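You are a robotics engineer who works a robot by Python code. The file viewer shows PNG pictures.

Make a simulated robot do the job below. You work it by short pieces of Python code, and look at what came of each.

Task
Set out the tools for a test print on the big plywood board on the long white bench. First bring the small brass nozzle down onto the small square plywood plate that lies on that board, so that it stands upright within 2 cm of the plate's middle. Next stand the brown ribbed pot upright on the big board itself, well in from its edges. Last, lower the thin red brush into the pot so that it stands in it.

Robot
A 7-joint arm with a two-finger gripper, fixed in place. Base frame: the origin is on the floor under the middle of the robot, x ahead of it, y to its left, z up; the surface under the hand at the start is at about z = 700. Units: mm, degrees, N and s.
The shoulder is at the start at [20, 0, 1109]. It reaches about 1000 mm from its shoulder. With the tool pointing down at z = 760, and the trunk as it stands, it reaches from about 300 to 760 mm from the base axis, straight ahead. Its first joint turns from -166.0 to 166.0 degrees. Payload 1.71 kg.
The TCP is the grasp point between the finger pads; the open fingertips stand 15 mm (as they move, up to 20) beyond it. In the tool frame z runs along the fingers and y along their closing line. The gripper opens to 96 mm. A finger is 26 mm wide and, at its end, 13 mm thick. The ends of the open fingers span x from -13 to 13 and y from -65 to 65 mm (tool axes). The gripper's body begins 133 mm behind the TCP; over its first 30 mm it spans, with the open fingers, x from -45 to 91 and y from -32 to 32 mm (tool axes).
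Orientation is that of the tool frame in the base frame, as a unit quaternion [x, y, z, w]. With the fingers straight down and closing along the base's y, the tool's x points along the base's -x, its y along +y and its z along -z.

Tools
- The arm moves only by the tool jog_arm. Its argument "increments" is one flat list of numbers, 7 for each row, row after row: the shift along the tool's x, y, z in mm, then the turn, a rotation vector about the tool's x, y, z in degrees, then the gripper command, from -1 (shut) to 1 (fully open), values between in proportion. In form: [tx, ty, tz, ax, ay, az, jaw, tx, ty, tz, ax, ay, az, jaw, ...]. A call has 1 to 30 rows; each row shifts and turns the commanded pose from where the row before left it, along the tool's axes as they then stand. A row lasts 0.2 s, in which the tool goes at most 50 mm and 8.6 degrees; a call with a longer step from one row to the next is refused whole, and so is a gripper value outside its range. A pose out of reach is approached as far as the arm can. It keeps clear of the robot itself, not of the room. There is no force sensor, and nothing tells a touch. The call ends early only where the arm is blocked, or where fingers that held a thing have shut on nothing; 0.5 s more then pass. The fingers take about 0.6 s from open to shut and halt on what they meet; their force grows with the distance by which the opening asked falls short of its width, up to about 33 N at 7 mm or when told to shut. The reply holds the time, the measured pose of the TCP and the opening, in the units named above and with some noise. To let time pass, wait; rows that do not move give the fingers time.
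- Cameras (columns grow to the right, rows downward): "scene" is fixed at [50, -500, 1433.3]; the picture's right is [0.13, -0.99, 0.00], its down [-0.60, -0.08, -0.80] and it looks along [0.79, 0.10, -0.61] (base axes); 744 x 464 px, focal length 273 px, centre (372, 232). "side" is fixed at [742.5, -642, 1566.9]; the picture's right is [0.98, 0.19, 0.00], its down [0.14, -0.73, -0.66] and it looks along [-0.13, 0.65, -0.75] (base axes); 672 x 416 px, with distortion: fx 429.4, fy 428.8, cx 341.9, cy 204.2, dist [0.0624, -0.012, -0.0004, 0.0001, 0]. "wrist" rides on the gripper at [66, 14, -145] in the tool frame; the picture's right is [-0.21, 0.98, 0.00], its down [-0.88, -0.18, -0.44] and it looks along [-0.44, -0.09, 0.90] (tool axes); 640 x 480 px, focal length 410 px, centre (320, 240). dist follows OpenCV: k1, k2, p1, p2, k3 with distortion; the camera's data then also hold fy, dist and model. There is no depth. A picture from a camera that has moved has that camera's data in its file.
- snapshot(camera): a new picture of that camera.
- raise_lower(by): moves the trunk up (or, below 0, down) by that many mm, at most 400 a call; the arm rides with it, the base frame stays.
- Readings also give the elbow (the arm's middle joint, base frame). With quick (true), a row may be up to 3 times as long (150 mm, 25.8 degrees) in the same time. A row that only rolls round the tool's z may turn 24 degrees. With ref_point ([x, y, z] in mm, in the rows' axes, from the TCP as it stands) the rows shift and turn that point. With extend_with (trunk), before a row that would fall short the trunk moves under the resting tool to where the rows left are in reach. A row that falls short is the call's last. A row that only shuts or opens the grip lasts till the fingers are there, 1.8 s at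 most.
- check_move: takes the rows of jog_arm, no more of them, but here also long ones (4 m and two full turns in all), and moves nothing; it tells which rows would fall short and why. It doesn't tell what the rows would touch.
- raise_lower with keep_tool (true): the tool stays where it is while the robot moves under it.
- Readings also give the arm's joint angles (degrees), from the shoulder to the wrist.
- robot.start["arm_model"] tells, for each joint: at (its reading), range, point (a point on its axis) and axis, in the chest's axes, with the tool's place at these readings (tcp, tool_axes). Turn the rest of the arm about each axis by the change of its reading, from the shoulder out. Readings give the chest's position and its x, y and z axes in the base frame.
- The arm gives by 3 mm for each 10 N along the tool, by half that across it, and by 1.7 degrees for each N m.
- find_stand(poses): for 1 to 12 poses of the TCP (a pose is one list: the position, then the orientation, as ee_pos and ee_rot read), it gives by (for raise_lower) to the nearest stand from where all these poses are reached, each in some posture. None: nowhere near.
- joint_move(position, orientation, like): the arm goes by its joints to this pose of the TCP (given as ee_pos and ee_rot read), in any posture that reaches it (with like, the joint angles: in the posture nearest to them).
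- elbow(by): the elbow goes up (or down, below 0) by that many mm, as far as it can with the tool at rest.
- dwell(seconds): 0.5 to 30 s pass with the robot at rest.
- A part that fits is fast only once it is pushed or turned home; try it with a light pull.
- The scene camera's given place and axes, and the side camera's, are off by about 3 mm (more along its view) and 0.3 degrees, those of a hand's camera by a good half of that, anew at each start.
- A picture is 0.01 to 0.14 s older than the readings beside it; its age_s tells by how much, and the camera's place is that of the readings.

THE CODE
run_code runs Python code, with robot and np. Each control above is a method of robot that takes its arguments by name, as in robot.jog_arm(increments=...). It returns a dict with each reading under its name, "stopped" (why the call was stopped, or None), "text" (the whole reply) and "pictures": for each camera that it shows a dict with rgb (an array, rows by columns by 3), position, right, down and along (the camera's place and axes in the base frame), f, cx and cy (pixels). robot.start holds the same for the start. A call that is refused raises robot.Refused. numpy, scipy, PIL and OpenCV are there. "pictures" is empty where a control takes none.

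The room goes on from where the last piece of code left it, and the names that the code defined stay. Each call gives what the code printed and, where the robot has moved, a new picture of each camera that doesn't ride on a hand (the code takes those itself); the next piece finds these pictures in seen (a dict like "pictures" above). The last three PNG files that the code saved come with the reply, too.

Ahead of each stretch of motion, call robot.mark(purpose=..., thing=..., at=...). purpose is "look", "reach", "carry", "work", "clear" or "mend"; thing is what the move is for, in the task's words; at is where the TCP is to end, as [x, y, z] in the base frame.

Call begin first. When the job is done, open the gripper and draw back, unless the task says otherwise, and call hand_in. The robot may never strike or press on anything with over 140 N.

Request:
begin()

```text
The code runs in /workdir/runs/start0.
time: 0.0
ee_pos: [499.6, 330.8, 1039.2]
ee_rot: [0.0, 1.0, 0.001, -0.001]
gripper_width: 96.2
joint angles: [-37.1, 32.5, -2.0, 85.2, 0.7, 61.5, 35.0]
elbow: [222.2, 149.1, 1427.8]
trunk travel left (down, up): [-188.0, 198.0]
chest position: [18.1, 0.2, 1108.6]
chest axes: [[0.9999, -0.0002, -0.0166], [0.0002, 1.0, -0.0001], [0.0166, 0.0, 0.9999]]
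at 0 s; pictures: scene, side
```

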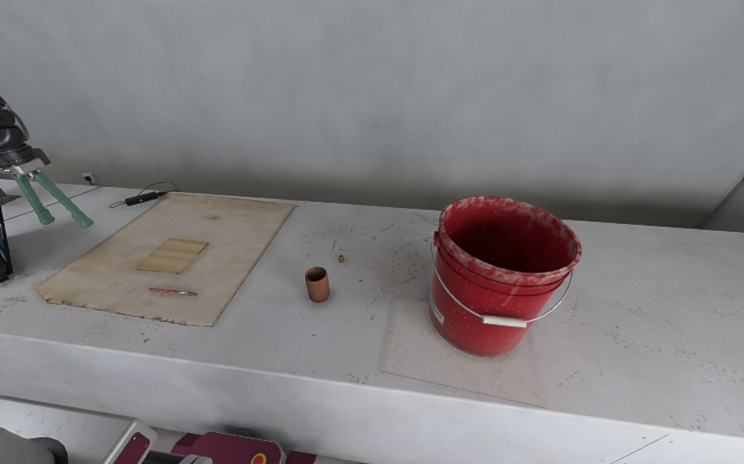

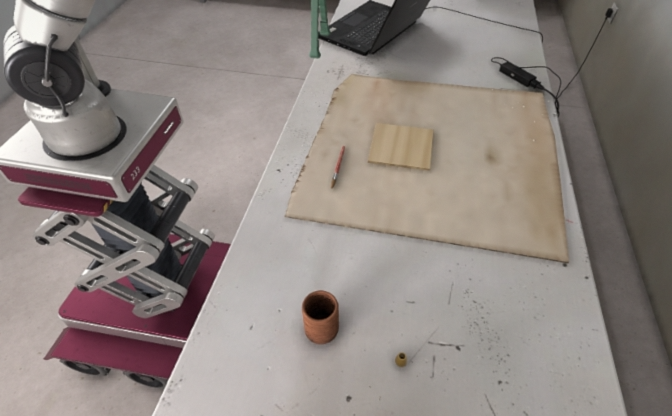

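```python
from PIL import Image
import cv2
print(robot.start.keys())
for k,v in robot.start.items():
    if k!='pictures': print(k,v)
for c,p in robot.start['pictures'].items():
    print(c,{k:v for k,v in p.items() if k!='rgb'})
w=robot.snapshot(camera='wrist')
print(w['text'])
pw=w['pictures']['wrist']
print({k:v for k,v in pw.items() if k!='rgb'})
Image.fromarray(pw['rgb']).save('w0.png')
def crop(rgb,box,s,name):
    im=Image.fromarray(rgb).crop(box); im=im.resize((im.width*s,im.height*s),Image.BICUBIC); im.save(name)
crop(robot.start['pictures']['side']['rgb'],(270,100,470,400),4,'a.png')
crop(robot.start['pictures']['scene']['rgb'],(120,210,370,330),5,'b.png')
```

```text
dict_keys(['stopped', 'text', 'time', 'ee_pos', 'ee_rot', 'gripper_width', 'joint angles', 'elbow', 'trunk travel left (down, up)', 'chest position', 'chest axes', 'pictures', 'arm_model'])
stopped None
text time: 0.0
ee_pos: [499.6, 330.8, 1039.2]
ee_rot: [0.0, 1.0, 0.001, -0.001]
gripper_width: 96.2
joint angles: [-37.1, 32.5, -2.0, 85.2, 0.7, 61.5, 35.0]
elbow: [222.2, 149.1, 1427.8]
trunk travel left (down, up): [-188.0, 198.0]
chest position: [18.1, 0.2, 1108.6]
chest axes: [[0.9999, -0.0002, -0.0166], [0.0002, 1.0, -0.0001], [0.0166, 0.0, 0.9999]]
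time 0.0
ee_pos [499.6, 330.8, 1039.2]
ee_rot [0.0, 1.0, 0.001, -0.001]
gripper_width 96.2
joint angles [-37.1, 32.5, -2.0, 85.2, 0.7, 61.5, 35.0]
elbow [222.2, 149.1, 1427.8]
trunk travel left (down, up) [-188.0, 198.0]
chest position [18.1, 0.2, 1108.6]
chest axes [[0.9999, -0.0002, -0.0166], [0.0002, 1.0, -0.0001], [0.0166, 0.0, 0.9999]]
arm_model {'at': [-37.06, 32.51, -2.02, 85.25, 0.74, 61.52, 35.01], 'range': [[-164.0, 164.0], [-84.0, 118.0], [-147.0, 147.0], [2.0, 147.0], [-164.0, 164.0], [-115.0, 115.0], [-172.0, 172.0]], 'point': [[4.4, 0.0, -168.9], [1.6, -0.1, 0.5], [51.6, 39.1, 103.2], [195.6, 148.8, 322.5], [288.6, 214.2, 307.9], [457.1, 330.1, 204.0], [459.3, 330.2, 134.0]], 'axis': [[0.0166, 0.0001, -0.9999], [-0.6026, 0.798, -0.01], [0.4147, 0.3238, 0.8504], [-0.5782, 0.8154, -0.0285], [0.7346, 0.505, -0.4532], [-0.5736, 0.819, -0.017], [0.0317, 0.0014, -0.9995]], 'slides': [False, False, False, False, False, False, False], 'tcp': [465.3, 330.5, -52.9], 'tool_axes': [[-0.9995, 0.0, -0.0317], [-0.0001, 1.0, 0.0014], [0.0317, 0.0014, -0.9995]]}
scene {'position': array([  50. , -500. , 1433.3]), 'right': array([ 0.1269, -0.9919,  0.    ]), 'down': array([-0.6006, -0.0768, -0.7959]), 'along': array([ 0.7894,  0.101 , -0.6055]), 'f': 273.1, 'cx': 372.0, 'cy': 232.0, 'age_s': 0.128}
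wrist {'position': array([ 434.7,  343.1, 1183.7]), 'right': array([0.2056, 0.9786, 0.003 ]), 'down': array([ 0.8767, -0.1855,  0.4438]), 'along': array([ 0.4349, -0.0887, -0.8961]), 'f': 410.4, 'cx': 320.0, 'cy': 240.0, 'age_s': 0.101}
side {'position': array([ 742.5, -642. , 1566.9]), 'right': array([0.9816, 0.1908, 0.    ]), 'down': array([ 0.1426, -0.7333, -0.6648]), 'along': array([-0.1269,  0.6526, -0.747 ]), 'f': 429.4, 'cx': 341.9, 'cy': 204.2, 'fy': 428.8, 'dist': array([ 0.0624, -0.012 , -0.0004,  0.0001,  0.    ]), 'model': 'radial', 'age_s': 0.107}
taken
{'position': array([ 434.7,  343.1, 1183.7]), 'right': array([0.2056, 0.9786, 0.003 ]), 'down': array([ 0.8767, -0.1855,  0.4438]), 'along': array([ 0.4349, -0.0887, -0.8961]), 'f': 410.4, 'cx': 320.0, 'cy': 240.0, 'age_s': 0.101}
at 0 s; pictures: w0.png, a.png, b.png
```

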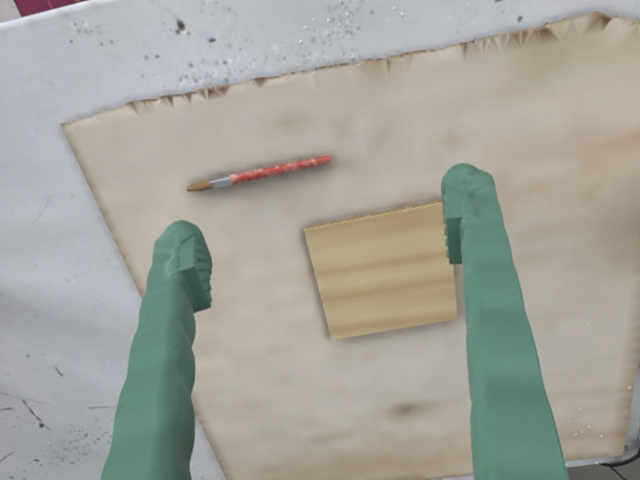

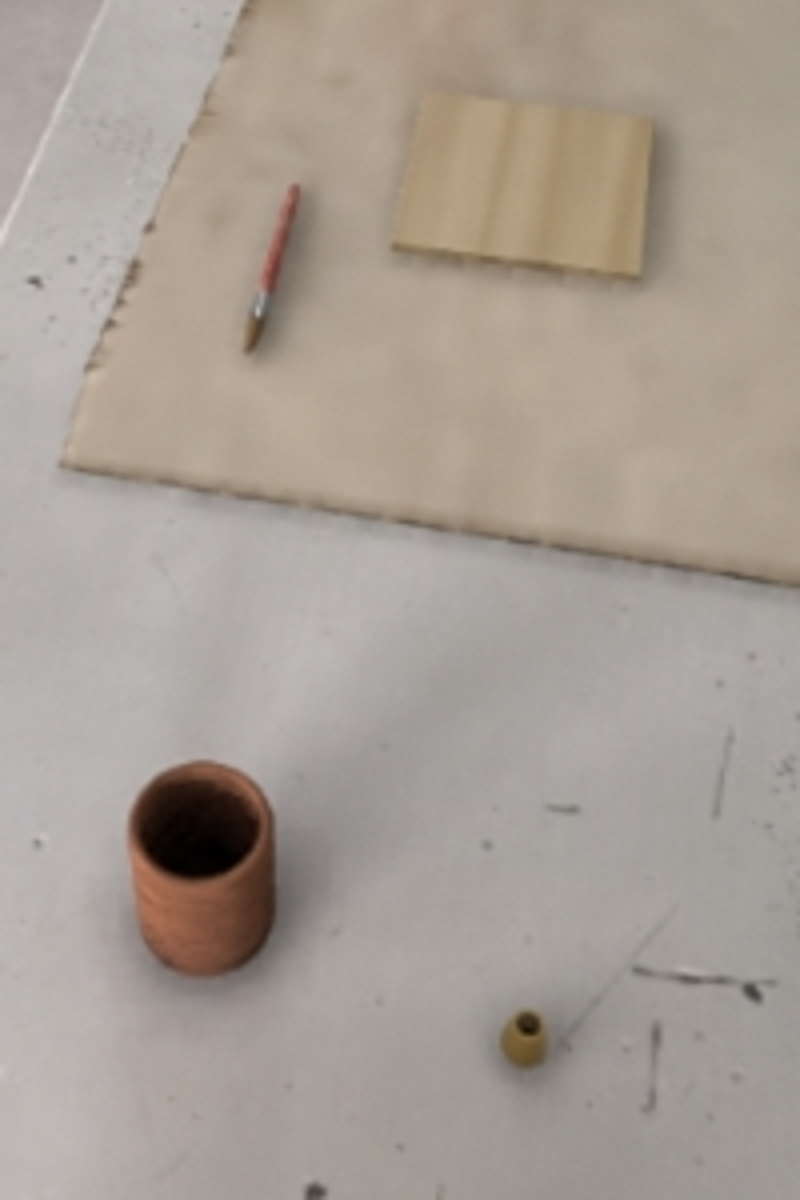

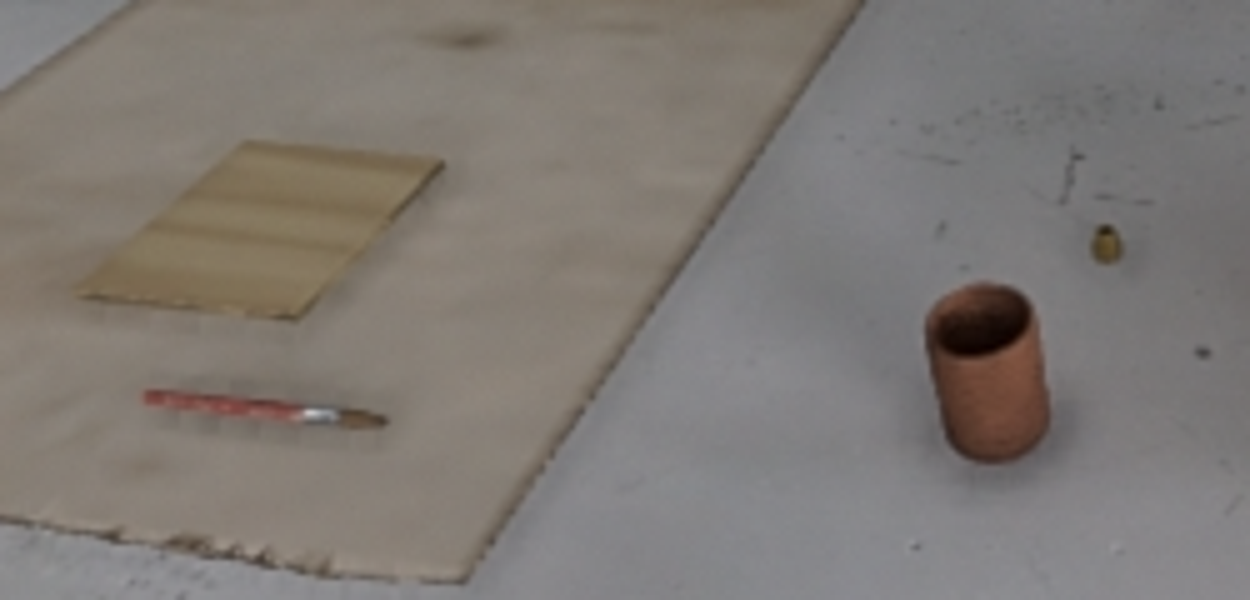

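```python
from scipy.spatial.transform import Rotation as R, Slerp
np.set_printoptions(precision=1,suppress=True)
def ray(p,u,v):
    if 'dist' in p:
        K=np.array([[p['f'],0,p['cx']],[0,p['fy'],p['cy']],[0,0,1]])
        x,y=cv2.undistortPoints(np.array([[[u,v]]],float),K,np.array(p['dist']))[0,0]
    else: x=(u-p['cx'])/p['f']; y=(v-p['cy'])/p['f']
    d=p['along']+x*p['right']+y*p['down']
    return np.array(p['position'],float),d/np.linalg.norm(d)
def proj(p,X):
    X=np.atleast_2d(X).astype(float)-p['position']
    c=np.stack([X@p['right'],X@p['down'],X@p['along']],1)
    if 'dist' in p:
        K=np.array([[p['f'],0,p['cx']],[0,p['fy'],p['cy']],[0,0,1]])
        return cv2.projectPoints(c,np.zeros(3),np.zeros(3),K,np.array(p['dist']))[0][:,0]
    return np.stack([p['cx']+p['f']*c[:,0]/c[:,2],p['cy']+p['f']*c[:,1]/c[:,2]],1)
def onz(p,u,v,z):
    o,d=ray(p,u,v); return o+d*(z-o[2])/d[2]
def tri(*obs):
    A=np.zeros((3,3));b=np.zeros(3);rs=[ray(*o) for o in obs]
    for o,d in rs:
        M=np.eye(3)-np.outer(d,d);A+=M;b+=M@o
    X=np.linalg.solve(A,b)
    return X,np.array([np.linalg.norm(np.cross(X-o,d)) for o,d in rs])
S0=robot.start['pictures']['side'];C0=robot.start['pictures']['scene'];W0=pw
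sd=lambda x,y:(S0,270+x/4,100+y/4)
sc=lambda x,y:(C0,120+x/5,210+y/5)
ww=lambda x,y:(W0,x,y)
print('plate near right',tri(sd(392,246),sc(298,318),ww(304.5,229)))
print('plate far right',tri(sd(641,274),sc(443,159),ww(331,338)))
print('plate far left',tri(sd(654,119),sc(246,141),ww(457,319)))
print('plate near left',tri(sd(423,92),sc(77,294)))
print('brush tip',tri(sd(248,353),sc(389,421),ww(187,189.5)))
print('brush end',tri(sd(295,184),sc(143,397),ww(331.5,158.5)))
print('board corner',tri(sd(60,464),sc(466,581),ww(62,124)))
print('pot top',tri(sd(201,826),sc(982,321)))
print('noz top',tri(sd(528,1021),sc(1105,230)))
print('spot',tri(sd(315,1191),sc(1203,352)))
print('spot',tri(sd(487,845),sc(964,268)))
print('spot',tri(sd(563,808),sc(940,230)))
for uv in [(285,216),(568,261),(543,93),(352,75),(336,88)]: print(onz(S0,*uv,703))
crop(S0['rgb'],(290,280,420,380),8,'a.png')
crop(C0['rgb'],(295,245,355,310),14,'b.png')
crop(W0['rgb'],(170,130,350,220),6,'c.png')
```

```text
plate near right (array([644. , 278. , 717.3]), array([3.2, 5.5, 3.5]))
plate far right (array([820.9, 278. , 720.3]), array([1.9, 5.9, 4.5]))
plate far left (array([821.6, 455.6, 721.2]), array([3. , 6.1, 4. ]))
plate near left (array([639.8, 437.3, 732.4]), array([1.9, 1.9]))
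brush tip (array([563.9, 152.2, 718.1]), array([3.4, 5.5, 3.6]))
brush end (array([562., 329., 720.]), array([2.6, 4.6, 3.1]))
board corner (array([462.9,  37.5, 709.7]), array([3.5, 5.4, 3.5]))
pot top (array([ 623.6, -250.8,  810.6]), array([0.4, 0.4]))
noz top (array([ 792.3, -286.3,  739.7]), array([1.3, 1.3]))
spot (array([ 703.3, -374.8,  714.1]), array([1.1, 1.1]))
spot (array([ 763. , -183.2,  715.4]), array([0.7, 0.7]))
spot (array([ 801.4, -152.5,  715.5]), array([0.3, 0.3]))
[457.   43.4 703. ]
[1157.    37.6  703. ]
[1174.7  745.4  703. ]
[511.2 740.4 703. ]
[470.4 648.1 703. ]
at 0 s; pictures: a.png, b.png, c.png
```

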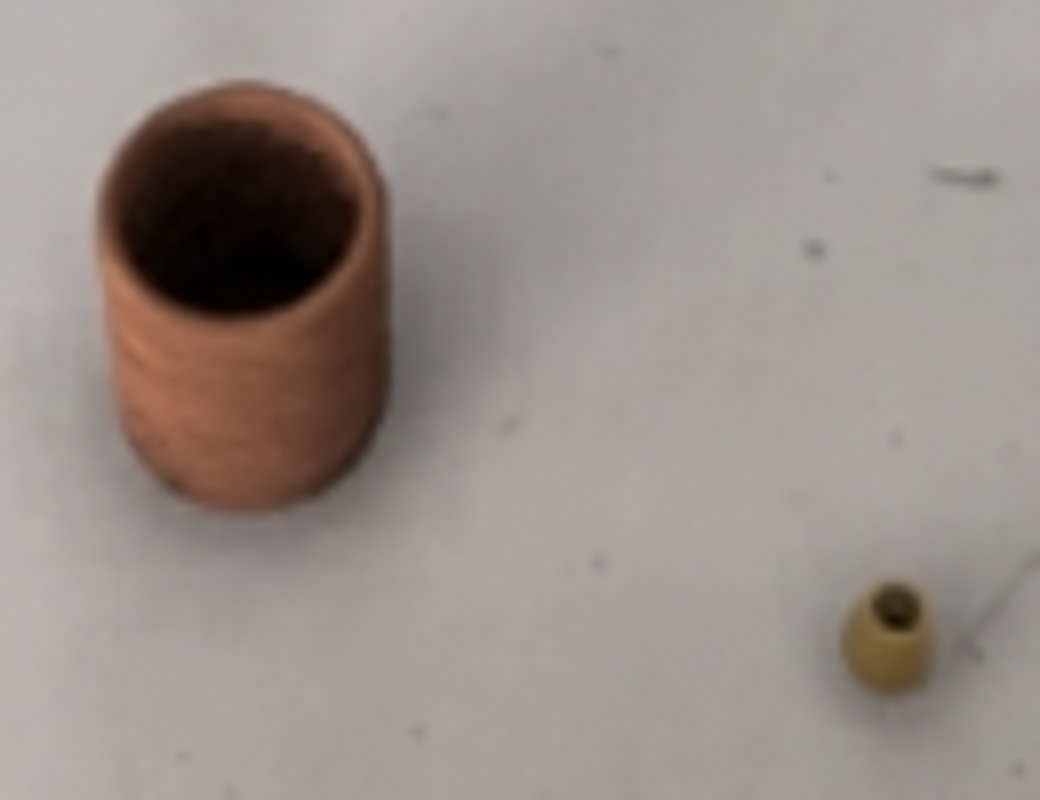

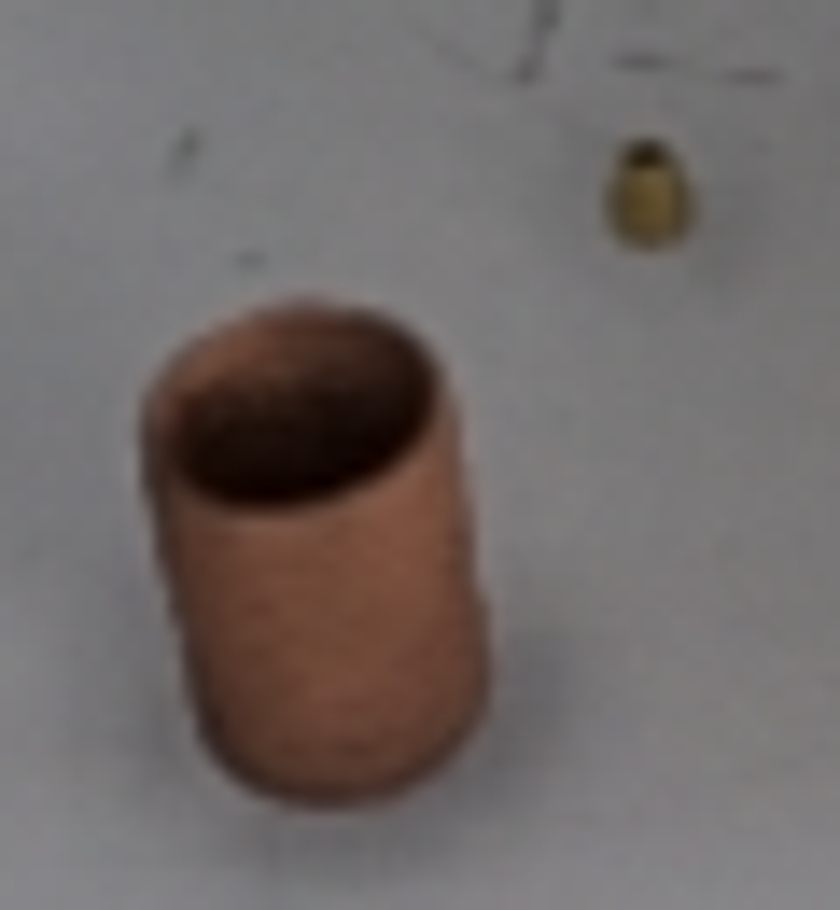

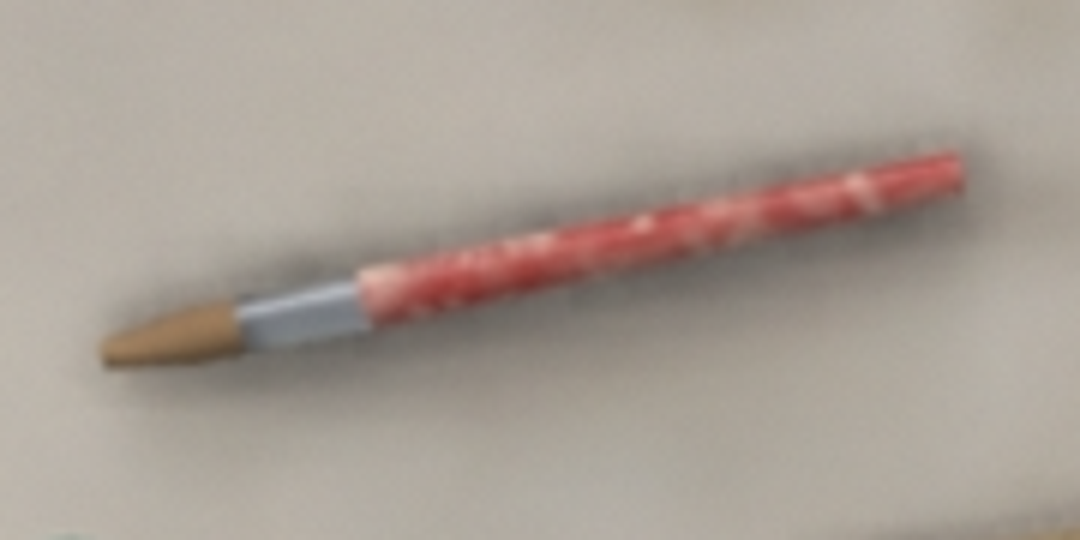

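```python
def Rtool(az,tilt):
    # fingers lean by tilt toward azimuth az; closing line level
    R0=R.from_quat([0,1,0,0])
    return R.from_euler('z',az,degrees=True)*R.from_euler('y',-tilt,degrees=True)*R0
print(Rtool(0,30).as_matrix().round(2).tolist())
def rows_between(poses,p0,r0):
    out=[]
    for p,r,j in poses:
        t=r0.inv().apply(np.array(p)-p0); a=(r0.inv()*r).as_rotvec(degrees=True)
        out+=list(t)+list(a)+[j]; p0=np.array(p,float); r0=r
    return [float(x) for x in out]
p0=np.array(robot.start['ee_pos']);r0=R.from_quat(robot.start['ee_rot'])
for az,t in [(-55,30),(-55,35),(-55,40),(-50,30),(-50,35),(-60,40)]:
    rr=Rtool(az,t)
    print(az,t,robot.find_stand(poses=[[797,-280,725]+list(rr.as_quat())])['text'])
    print(robot.check_move(increments=rows_between([([760,-220,850],rr,0),([797,-280,725],rr,0)],p0,r0))['text'])
crop(C0['rgb'],(0,90,120,240),7,'a.png')
crop(S0['rgb'],(280,0,360,70),10,'b.png')
crop(W0['rgb'],(130,140,530,340),3,'c.png')
```

```text
[[-0.87, 0.0, 0.5], [0.0, 1.0, 0.0], [-0.5, 0.0, -0.87]]
-55 30 by: None
every row is in reach
-55 35 by: None
every row is in reach
-55 40 by: -100.0
every row is in reach
-50 30 by: None
every row is in reach
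-50 35 by: -100.0
every row is in reach
-60 40 by: None
every row is in reach
at 0 s; pictures: scene, side, a.png, b.png, c.png
```

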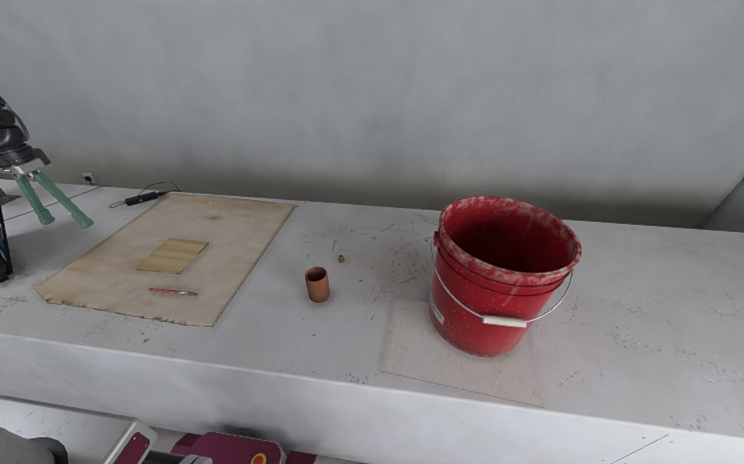

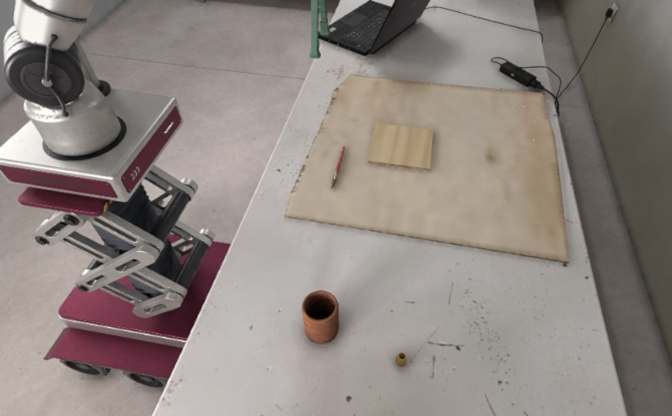

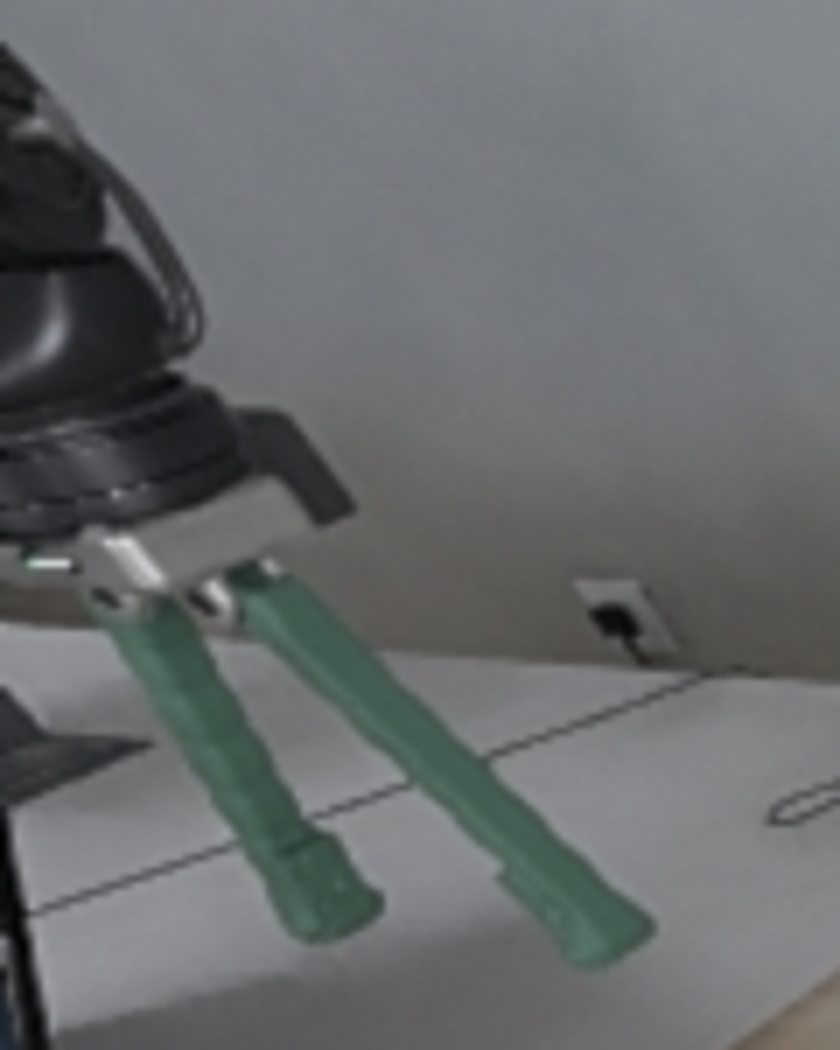

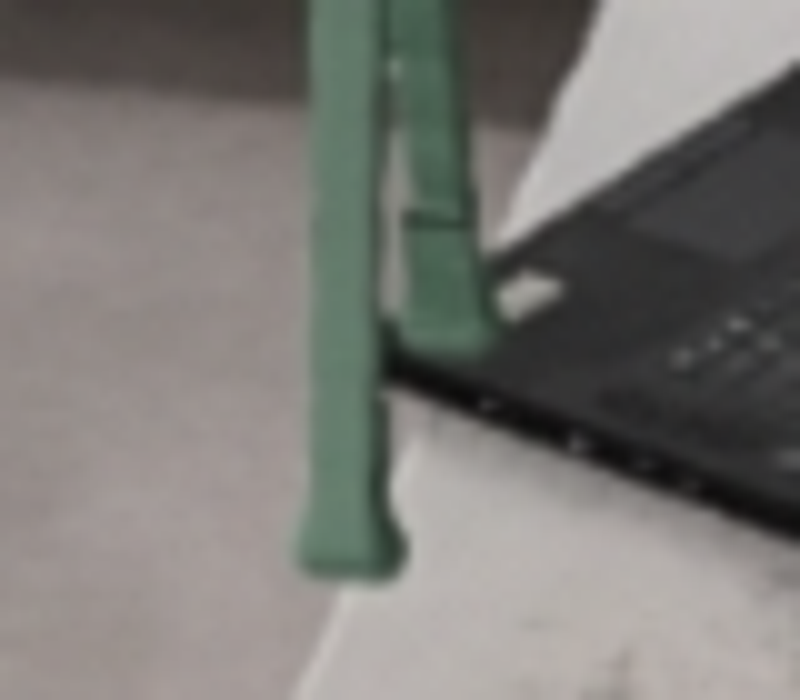

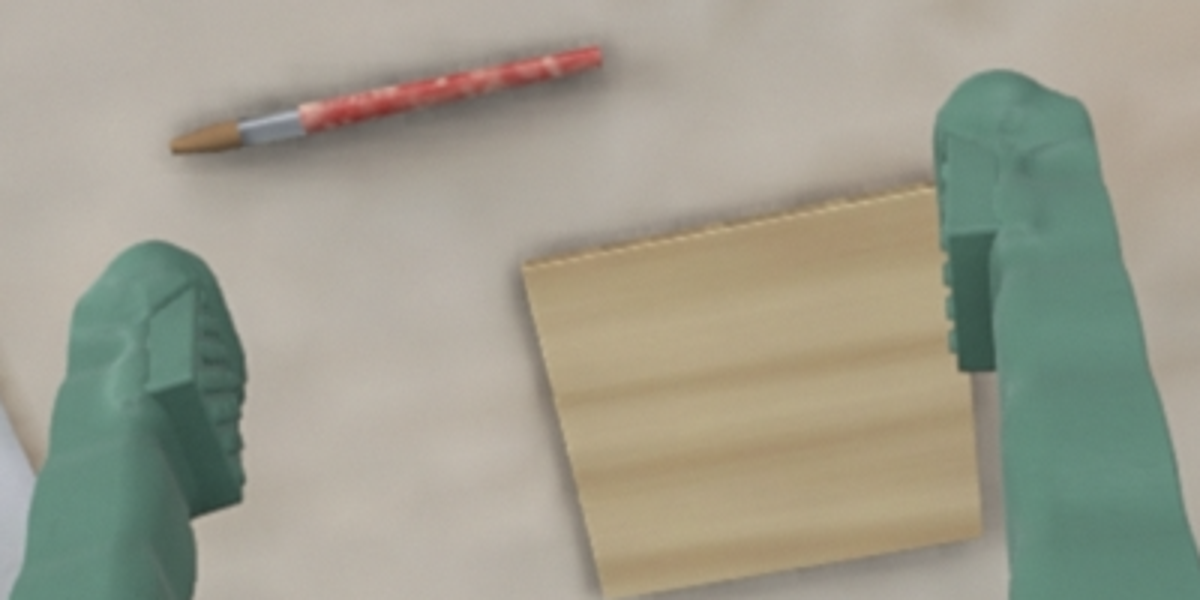

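```python
for az,t in [(-50,20),(-50,24),(-45,20),(-45,24),(-50,27)]:
    rr=Rtool(az,t)
    r2=Rtool(15,t)
    print(az,t,robot.check_move(increments=rows_between([([770,-240,830],rr,0),([800,-280,722],rr,0),([780,-250,830],rr,0),([720,360,830],r2,0),([735,367,730],r2,0)],p0,r0))['text'])
tips=np.array([[x,y,15] for y in(-57,57) for x in (-13,13)],float)
Pw=p0+r0.apply(tips)
print((proj(C0,Pw)-[0,90])*7)
print((proj(S0,Pw)-[280,0])*10)
print(proj(W0,Pw))
for z in (700,705,710,715):
    print(z,'corner',onz(*sd(60,464),z),onz(*sc(466,581),z),onz(W0,62,124,z))
    print(z,'plate',onz(*sd(641,274),z),onz(*sc(443,159),z),onz(W0,331,338,z))
```

```text
-50 20 would fall short: row 2, 3 (row 2: the arm is stretched; short by 47.0 mm and 0.0 degrees; another posture of the arm reaches the last pose; with extend_with the robot looks for a place from which the rows are in reach)
-50 24 would fall short: row 2 (row 2: the arm is stretched; short by 25.0 mm and 0.0 degrees; another posture of the arm reaches the last pose; with extend_with the robot looks for a place from which the rows are in reach)
-45 20 would fall short: row 2, 3 (row 2: the arm is stretched; short by 42.0 mm and 0.0 degrees; another posture of the arm reaches the last pose; with extend_with the robot looks for a place from which the rows are in reach)
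-45 24 would fall short: row 2 (row 2: the arm is stretched; short by 15.0 mm and 0.0 degrees; another posture of the arm reaches the last pose; with extend_with the robot looks for a place from which the rows are in reach)
-50 27 would fall short: row 2 (row 2: the arm is stretched; short by 7.0 mm and 0.0 degrees; another posture of the arm reaches the last pose; with extend_with the robot looks for a place from which the rows are in reach)
[[ 643.2  962.1]
 [ 573.7 1005.5]
 [ 367.2  938.3]
 [ 290.5  980.3]]
[[405.6 604.9]
 [299.6 593.4]
 [504.7 370.7]
 [405.3 360.7]]
[[202.8 263. ]
 [182.3 210.1]
 [460.9 214.4]
 [457.2 154.7]]
700 corner [456.   45.8 700. ] [473.7  42.7 700. ] [462.   35.2 700. ]
700 plate [820.9 301.  700. ] [850.2 300.  700. ] [832.5 277.7 700. ]
705 corner [457.7  41.8 705. ] [470.8  39.  705. ] [461.8  38.4 705. ]
705 plate [820.5 295.6 705. ] [844.8 294.5 705. ] [828.4 278.4 705. ]
710 corner [459.3  37.9 710. ] [467.9  35.3 710. ] [461.5  41.6 710. ]
710 plate [820.  290.1 710. ] [839.3 289.1 710. ] [824.3 279.1 710. ]
715 corner [461.   33.9 715. ] [465.   31.6 715. ] [461.2  44.7 715. ]
715 plate [819.6 284.7 715. ] [833.8 283.6 715. ] [820.2 279.8 715. ]
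at 0 s; pictures: scene, side
```

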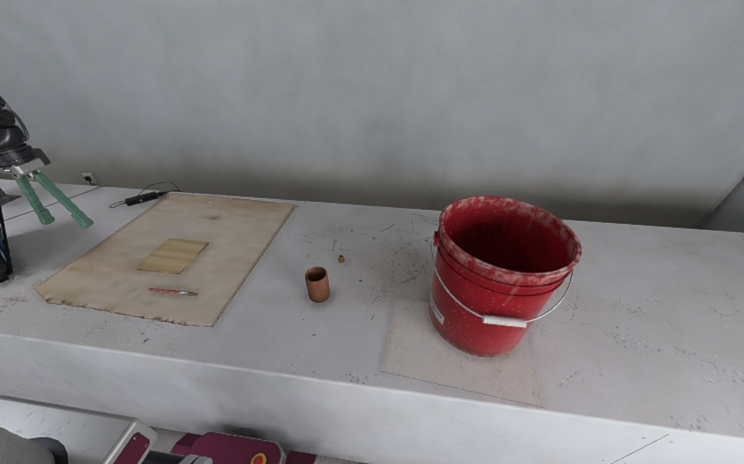

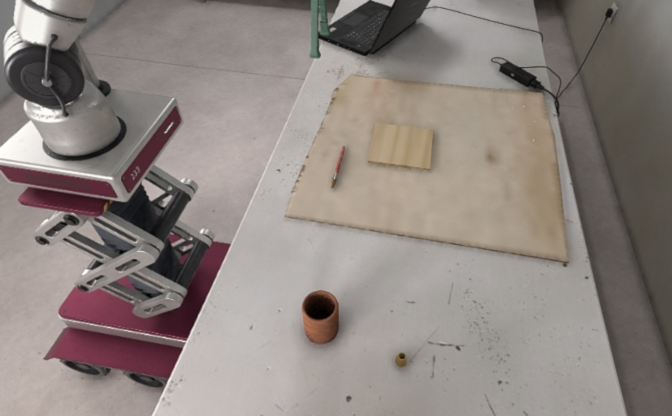

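```python
from scipy.interpolate import CubicSpline, PchipInterpolator
J=lambda w: float(np.clip(w/48-1,-1,1))
st={'p':p0.copy(),'r':r0,'j':1.0}
def sync(o):
    st['p']=np.array(o['ee_pos'],float); st['r']=R.from_quat(o['ee_rot'])
def plan(wps,vmax=42,wmax=7.5,nmin=3):
    # wps: (pos, rot, jaw); one smooth path with eased ends
    P=np.array([st['p']]+[w[0] for w in wps],float); Rs=R.concatenate([st['r']]+[w[1] for w in wps]); Js=[st['j']]+[w[2] for w in wps]
    d=[max(np.linalg.norm(P[i+1]-P[i])/vmax,np.degrees((Rs[i].inv()*Rs[i+1]).magnitude())/wmax,1e-3) for i in range(len(P)-1)]
    s=np.r_[0,np.cumsum(d)]; f=PchipInterpolator(s,P); sl=Slerp(s,Rs)
    n=max(nmin,int(np.ceil(s[-1]))+2)
    while True:
        v=np.array([min(1,(i+.8)/2.6,(n-i-.4)/2.8) for i in range(n)]); u=np.minimum(np.cumsum(v)/v.sum()*s[-1],s[-1])
        poses=[(f(x),sl(x),float(np.interp(x,s,Js))) for x in u]
        rows=np.array(rows_between(poses,st['p'],st['r'])).reshape(-1,7)
        if np.linalg.norm(rows[:,:3],axis=1).max()<min(49,vmax*1.2) and np.linalg.norm(rows[:,3:6],axis=1).max()<8.4: return poses,rows
        n+=1
def go(wps,**k):
    poses,rows=plan(wps,**k)
    assert len(rows)<=30,len(rows)
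    c=robot.check_move(increments=rows.ravel().tolist())['text']
    if 'every row is in reach' not in c: print('NOT RUN',c); return None
    o=robot.jog_arm(increments=rows.ravel().tolist())
    st['p'],st['r'],st['j']=np.array(poses[-1][0]),poses[-1][1],poses[-1][2]
    print(len(rows),'rows; stopped',o['stopped'],'pos',o['ee_pos'],'err',np.array(o['ee_pos'])-st['p'],'rot err',(R.from_quat(o['ee_rot'])*st['r'].inv()).as_rotvec(degrees=True),'w',o['gripper_width'],'q',o['joint angles'],'chest',o['chest position'],list(o['pictures']))
    return o
def snap(c,name=None):
    p=robot.snapshot(camera=c)['pictures'][c]
    if name: Image.fromarray(p['rgb']).save(name)
    return p
RN=Rtool(-48,30); zN=RN.apply([0,0,1]); N=np.array([797,-280,728.])
robot.mark(purpose='reach',thing='small brass nozzle',at=N.tolist())
o=robot.raise_lower(by=-100); print(o['text']); sync(o)
W1=snap('wrist','w1.png')
o=go([([700,-20,915],Rtool(-25,18),J(75)),(N-130*zN,RN,J(58))])
W2=snap('wrist','w2.png')
```

```text
time: 1.8
ee_pos: [499.9, 330.8, 938.5]
ee_rot: [0.0, 1.0, 0.001, -0.001]
gripper_width: 96.2
joint angles: [-37.0, 32.6, -2.2, 85.0, 0.9, 61.6, 34.8]
elbow: [221.1, 151.3, 1326.6]
trunk travel left (down, up): [-88.0, 298.0]
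chest position: [15.9, -0.3, 1008.1]
chest axes: [[0.9999, -0.0002, -0.0166], [0.0002, 1.0, -0.0001], [0.0166, 0.0001, 0.9999]]
18 rows; stopped None pos [751.7, -232.6, 839.1] err [-1.8 -0.9 -1.5] rot err [ 0.  0. -0.] w 57.1 q [-0.1, 53.8, -23.6, 71.9, 2.3, 31.3, 36.4] chest [15.8, -0.3, 1008.2] []
at 7 s; pictures: scene, side, w1.png, w2.png
```

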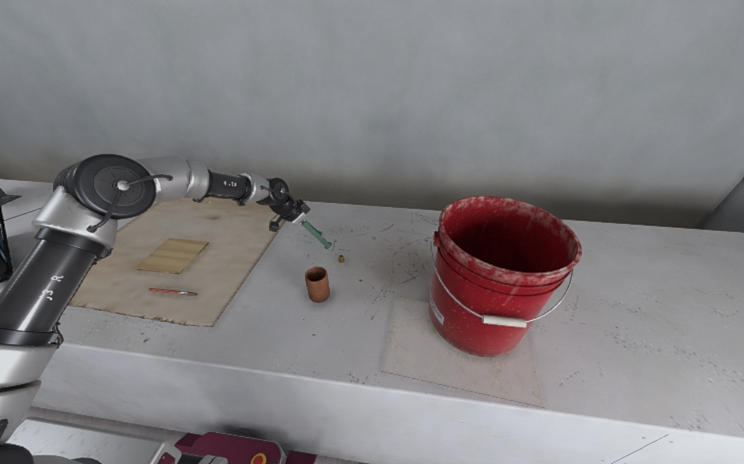

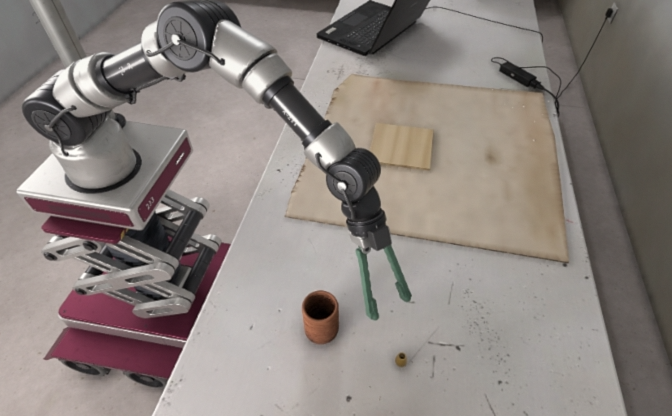

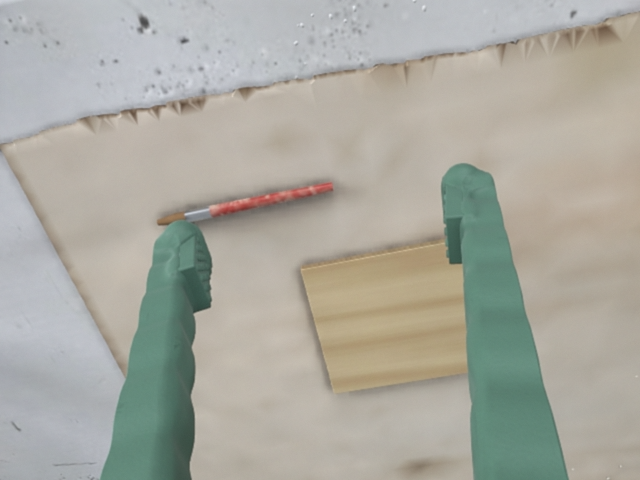

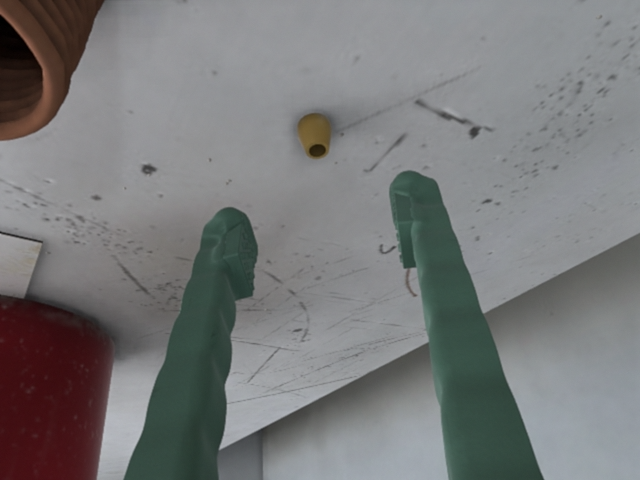

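```python
def avg(c,n=6):
    ps=[snap(c) for _ in range(n)]
    p=dict(ps[-1]); p['rgb']=np.clip(np.mean([q['rgb'].astype(float) for q in ps],0).round(),0,255).astype(np.uint8)
    for k in('position','right','down','along'): p[k]=np.mean([q[k] for q in ps],0)
    return p
S2=avg('side');C2=avg('scene');W2=avg('wrist',4)
print(W2['position'])
crop(S2['rgb'],(335,275,475,410),8,'a.png')
crop(W2['rgb'],(120,50,520,230),3,'b.png')
crop(C2['rgb'],(295,225,375,310),12,'c.png')
```

```text
[ 675.5 -128.3  931.9]
at 7 s; pictures: a.png, b.png, c.png
```

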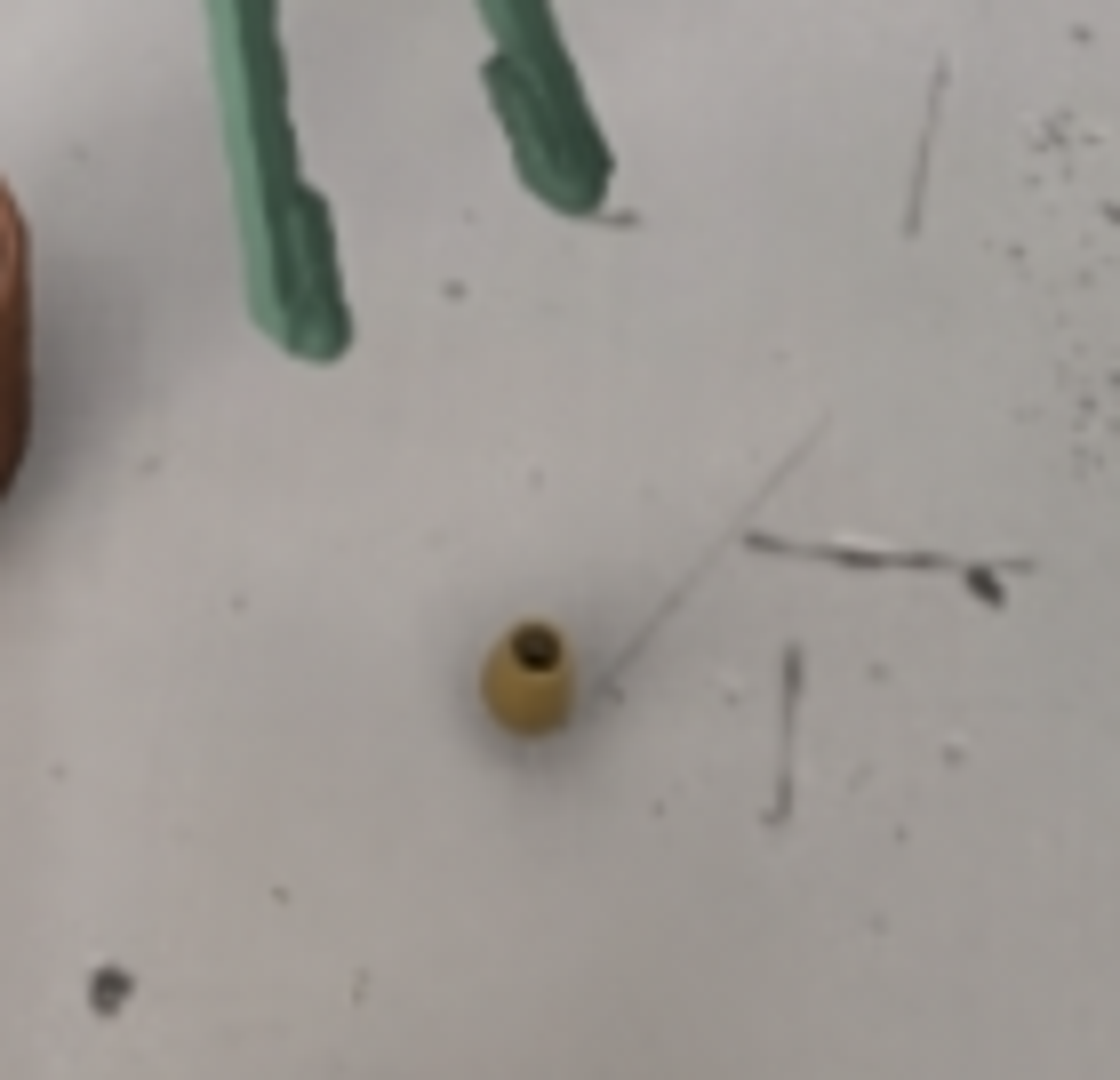

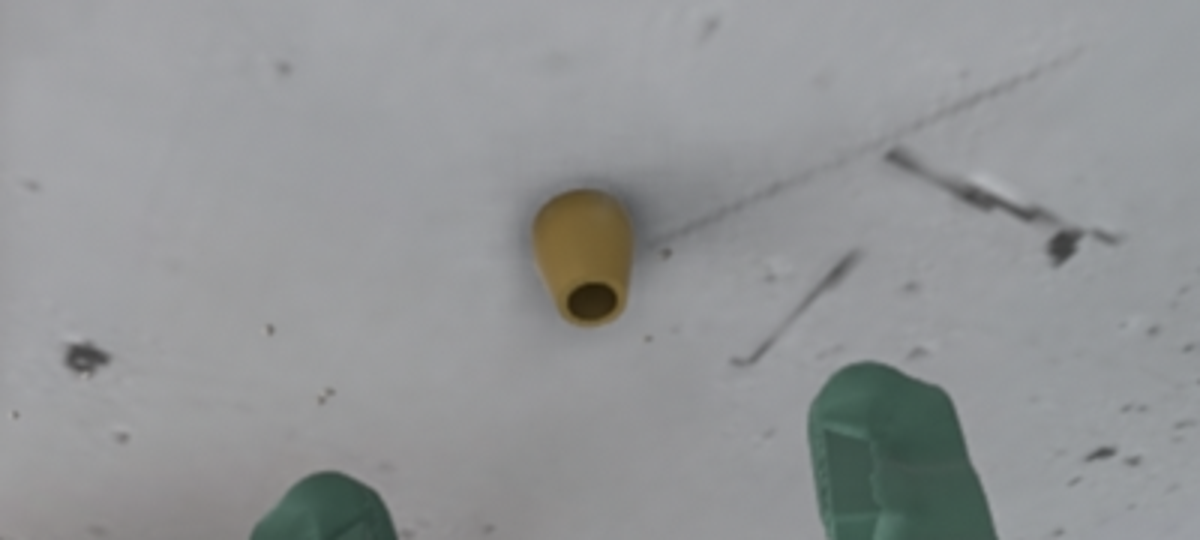

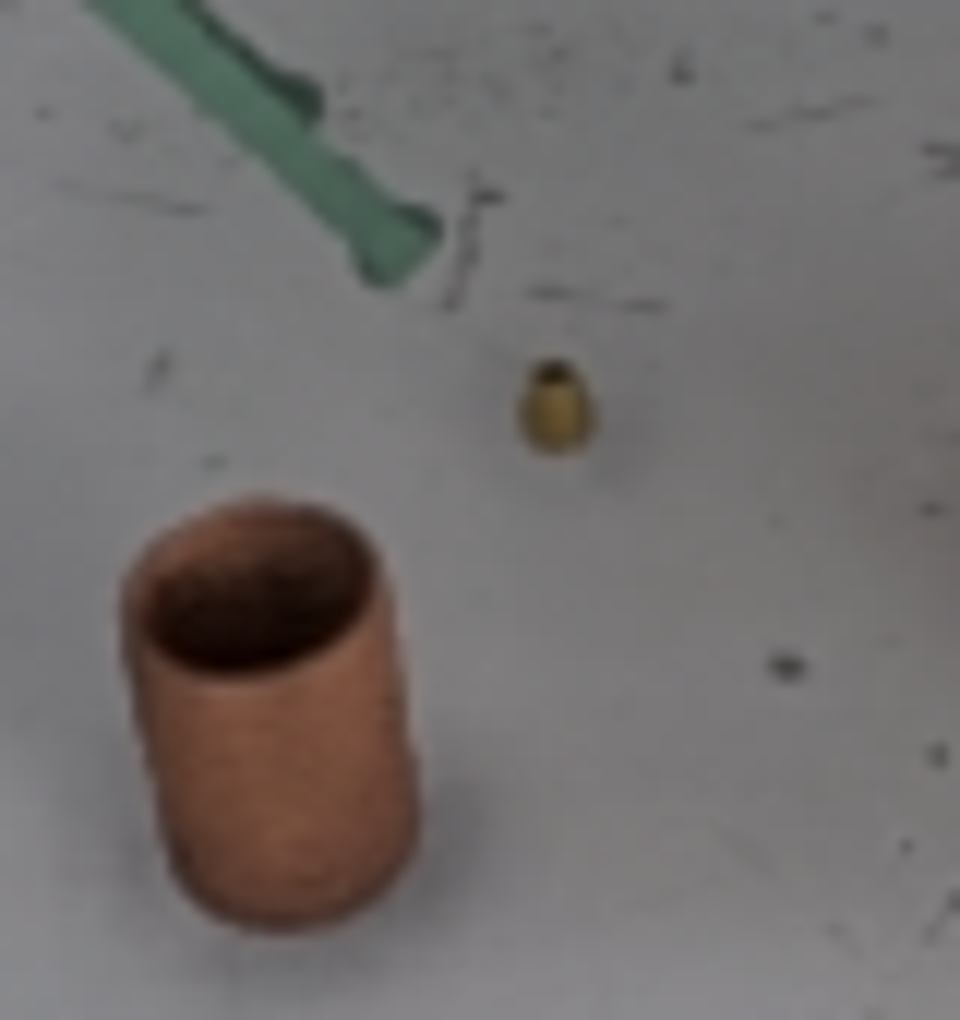

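```python
from scipy.optimize import least_squares
s2=lambda x,y:(S0,335+x/8,275+y/8)
w2=lambda x,y:(W2,120+x/3,50+y/3)
c2=lambda x,y:(C0,295+x/12,225+y/12)
w0c=lambda x,y:(W0,130+x/3,140+y/3)
S0['cam']='s';C0['cam']='c'
for i,w_ in enumerate((W0,W1,W2)): w_['cam']='w'; w_['id']=i
PT={
'noz':[s2(536,647),w2(592,301),c2(554,372)],
'b_spot':[s2(110,990),w2(86,358),c2(786,666)],
'b_blob':[s2(984,586),w2(1063,246),c2(487,196)],
'b_scr':[s2(752,541),w2(893,155),c2(449,305)],
'b_hook':[s2(780,820),w2(747,362),c2(660,306)],
'b_d1':[s2(239,602),w2(283,68)],
'b_d2':[s2(280,893),w2(270,329)],
'b_d3':[s2(659,808),w2(648,338)],
'b_d4':[s2(953,756),w2(918,352)],
'b_d5':[s2(878,671),w2(910,287)],
'b_d6':[s2(454,290),c2(215,462)],
'pl_nr':[sd(392,246),sc(298,318),w0c(523,266),(W1,301,269.5)],
'pl_fr':[sd(641,274),sc(443,159),ww(331,338.5),(W1,334,392.5)],
'pl_fl':[sd(654,119),sc(246,141),w0c(981,537)],
'br_tip':[sd(248,353),sc(389,421),(W0,170+100/6,130+355/6),(W1,157,222)],
'br_end':[sd(295,184),sc(143,397),(W0,170+963/6,130+170/6),(W1,333,186.5)],
'corner':[sd(60,464),sc(466,581),ww(62,124)],
}
def adj(p,x):
    i='scw'.index(p['cam'])*6; q=dict(p)
    M=np.stack([p['right'],p['down'],p['along']],1)
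    q['position']=p['position']+M@x[i:i+3]
    M=M@R.from_rotvec(x[i+3:i+6],degrees=True).as_matrix()
    q['right'],q['down'],q['along']=M.T
    return q
def BA(PT,verbose=True):
    names=list(PT); X0=np.concatenate([tri(*PT[n])[0] for n in names])
    sig=np.array([3,3,5,.3,.3,.3]*2+[1.7,1.7,2.5,.17,.17,.17])
    def res(x):
        out=list(x[:18]/sig); cache={}
        for k,n in enumerate(names):
            for p,u,v in PT[n]:
                if id(p) not in cache: cache[id(p)]=adj(p,x)
                out+=list((proj(cache[id(p)],x[18+3*k:21+3*k])[0]-[u,v])/(0.7 if p['cam']=='w' else 0.4))
        return np.array(out)
    r=least_squares(res,np.r_[np.zeros(18),X0],loss='soft_l1',f_scale=2)
    sdv=np.sqrt(np.diag(np.linalg.inv(r.jac.T@r.jac)))
    if verbose:
        print('cost',r.cost,len(r.fun)-len(r.x),np.round(r.x[:18],2).tolist())
        for k,n in enumerate(names): print(n,r.x[18+3*k:21+3*k],sdv[18+3*k:21+3*k])
    return r.x[:18],{n:r.x[18+3*k:21+3*k] for k,n in enumerate(names)}
cal,XP=BA(PT)
```

```text
cost 7.092117574843913 47 [-0.53, 0.95, 0.8, 0.01, 0.09, 0.09, -1.58, 0.95, -1.97, -0.27, -0.13, -0.05, 0.3, -0.22, -0.79, -0.01, -0.09, -0.02]
noz [ 793.6 -282.3  729.1] [2.  2.  2.5]
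b_spot [ 703.6 -372.8  704.9] [1.9 2.2 2.5]
b_blob [ 906.1 -232.9  703.8] [2.5 2.  2.7]
b_scr [ 847.4 -232.7  703.7] [2.3 2.  2.7]
b_hook [ 857.9 -302.2  703.5] [2.2 2.1 2.6]
b_d1 [ 718.9 -274.8  704.5] [1.8 2.  2.7]
b_d2 [ 740.2 -343.7  705.4] [1.9 2.2 2.6]
b_d3 [ 828.1 -305.7  704.4] [2.1 2.1 2.6]
b_d4 [ 899.  -278.1  703.7] [2.4 2.1 2.6]
b_d5 [ 879.8 -260.9  704. ] [2.4 2.1 2.6]
b_d6 [ 763.9 -177.9  705.4] [2.2 2.3 3.4]
pl_nr [642.9 279.9 714.7] [2.3 1.8 3.3]
pl_fr [820.2 280.1 717.3] [2.8 2.1 3.2]
pl_fl [821.5 459.1 717.1] [3.1 2.6 3.8]
br_tip [561.7 153.5 715.5] [2.  1.7 3. ]
br_end [560.2 330.2 717.6] [2.1 1.8 3.4]
corner [461.   38.8 707.7] [1.9 1.7 3. ]
at 7 s; pictures: none, as the robot has not moved
```

```python
hN=np.array([np.cos(np.radians(-48)),np.sin(np.radians(-48)),0])
N=np.array([793.6,-282.3,729.5])-4*hN
robot.mark(purpose='reach',thing='small brass nozzle',at=N.tolist())
o=go([(N-32*zN+[1.5,.8,1.2],RN,J(52))],vmax=35)
W3=avg('wrist',4);W3['cam']='w'; Image.fromarray(W3['rgb']).save('w3.png')
S3=avg('side'); crop(S3['rgb'],(335,275,475,410),6,'a.png')
for n in PT:
    if n[:2] in('no','b_'): print(n,proj(adj(W3,cal),XP[n]))
crop(W3['rgb'],(180,110,480,320),4,'b.png')
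```

```text
5 rows; stopped None pos [778.5, -268.7, 759.1] err [-3.2 -2.1  0.7] rot err [ 0.3 -0.1 -0.2] w 52.1 q [5.2, 65.6, -21.4, 60.2, 3.6, 30.3, 35.6] chest [16.0, -0.5, 1008.2] []
noz [[327.  200.2]]
b_spot [[ 93.7 220. ]]
b_blob [[540.5 166.4]]
b_scr [[469.2 128.7]]
b_hook [[393.4 215.2]]
b_d1 [[172.9  91.9]]
b_d2 [[177.6 207.1]]
b_d3 [[350.7 207.1]]
b_d4 [[469.1 209.9]]
b_d5 [[469.7 184.4]]
b_d6 [[ 422.5 -100.4]]
at 8 s; pictures: scene, side, w3.png, a.png, b.png
```

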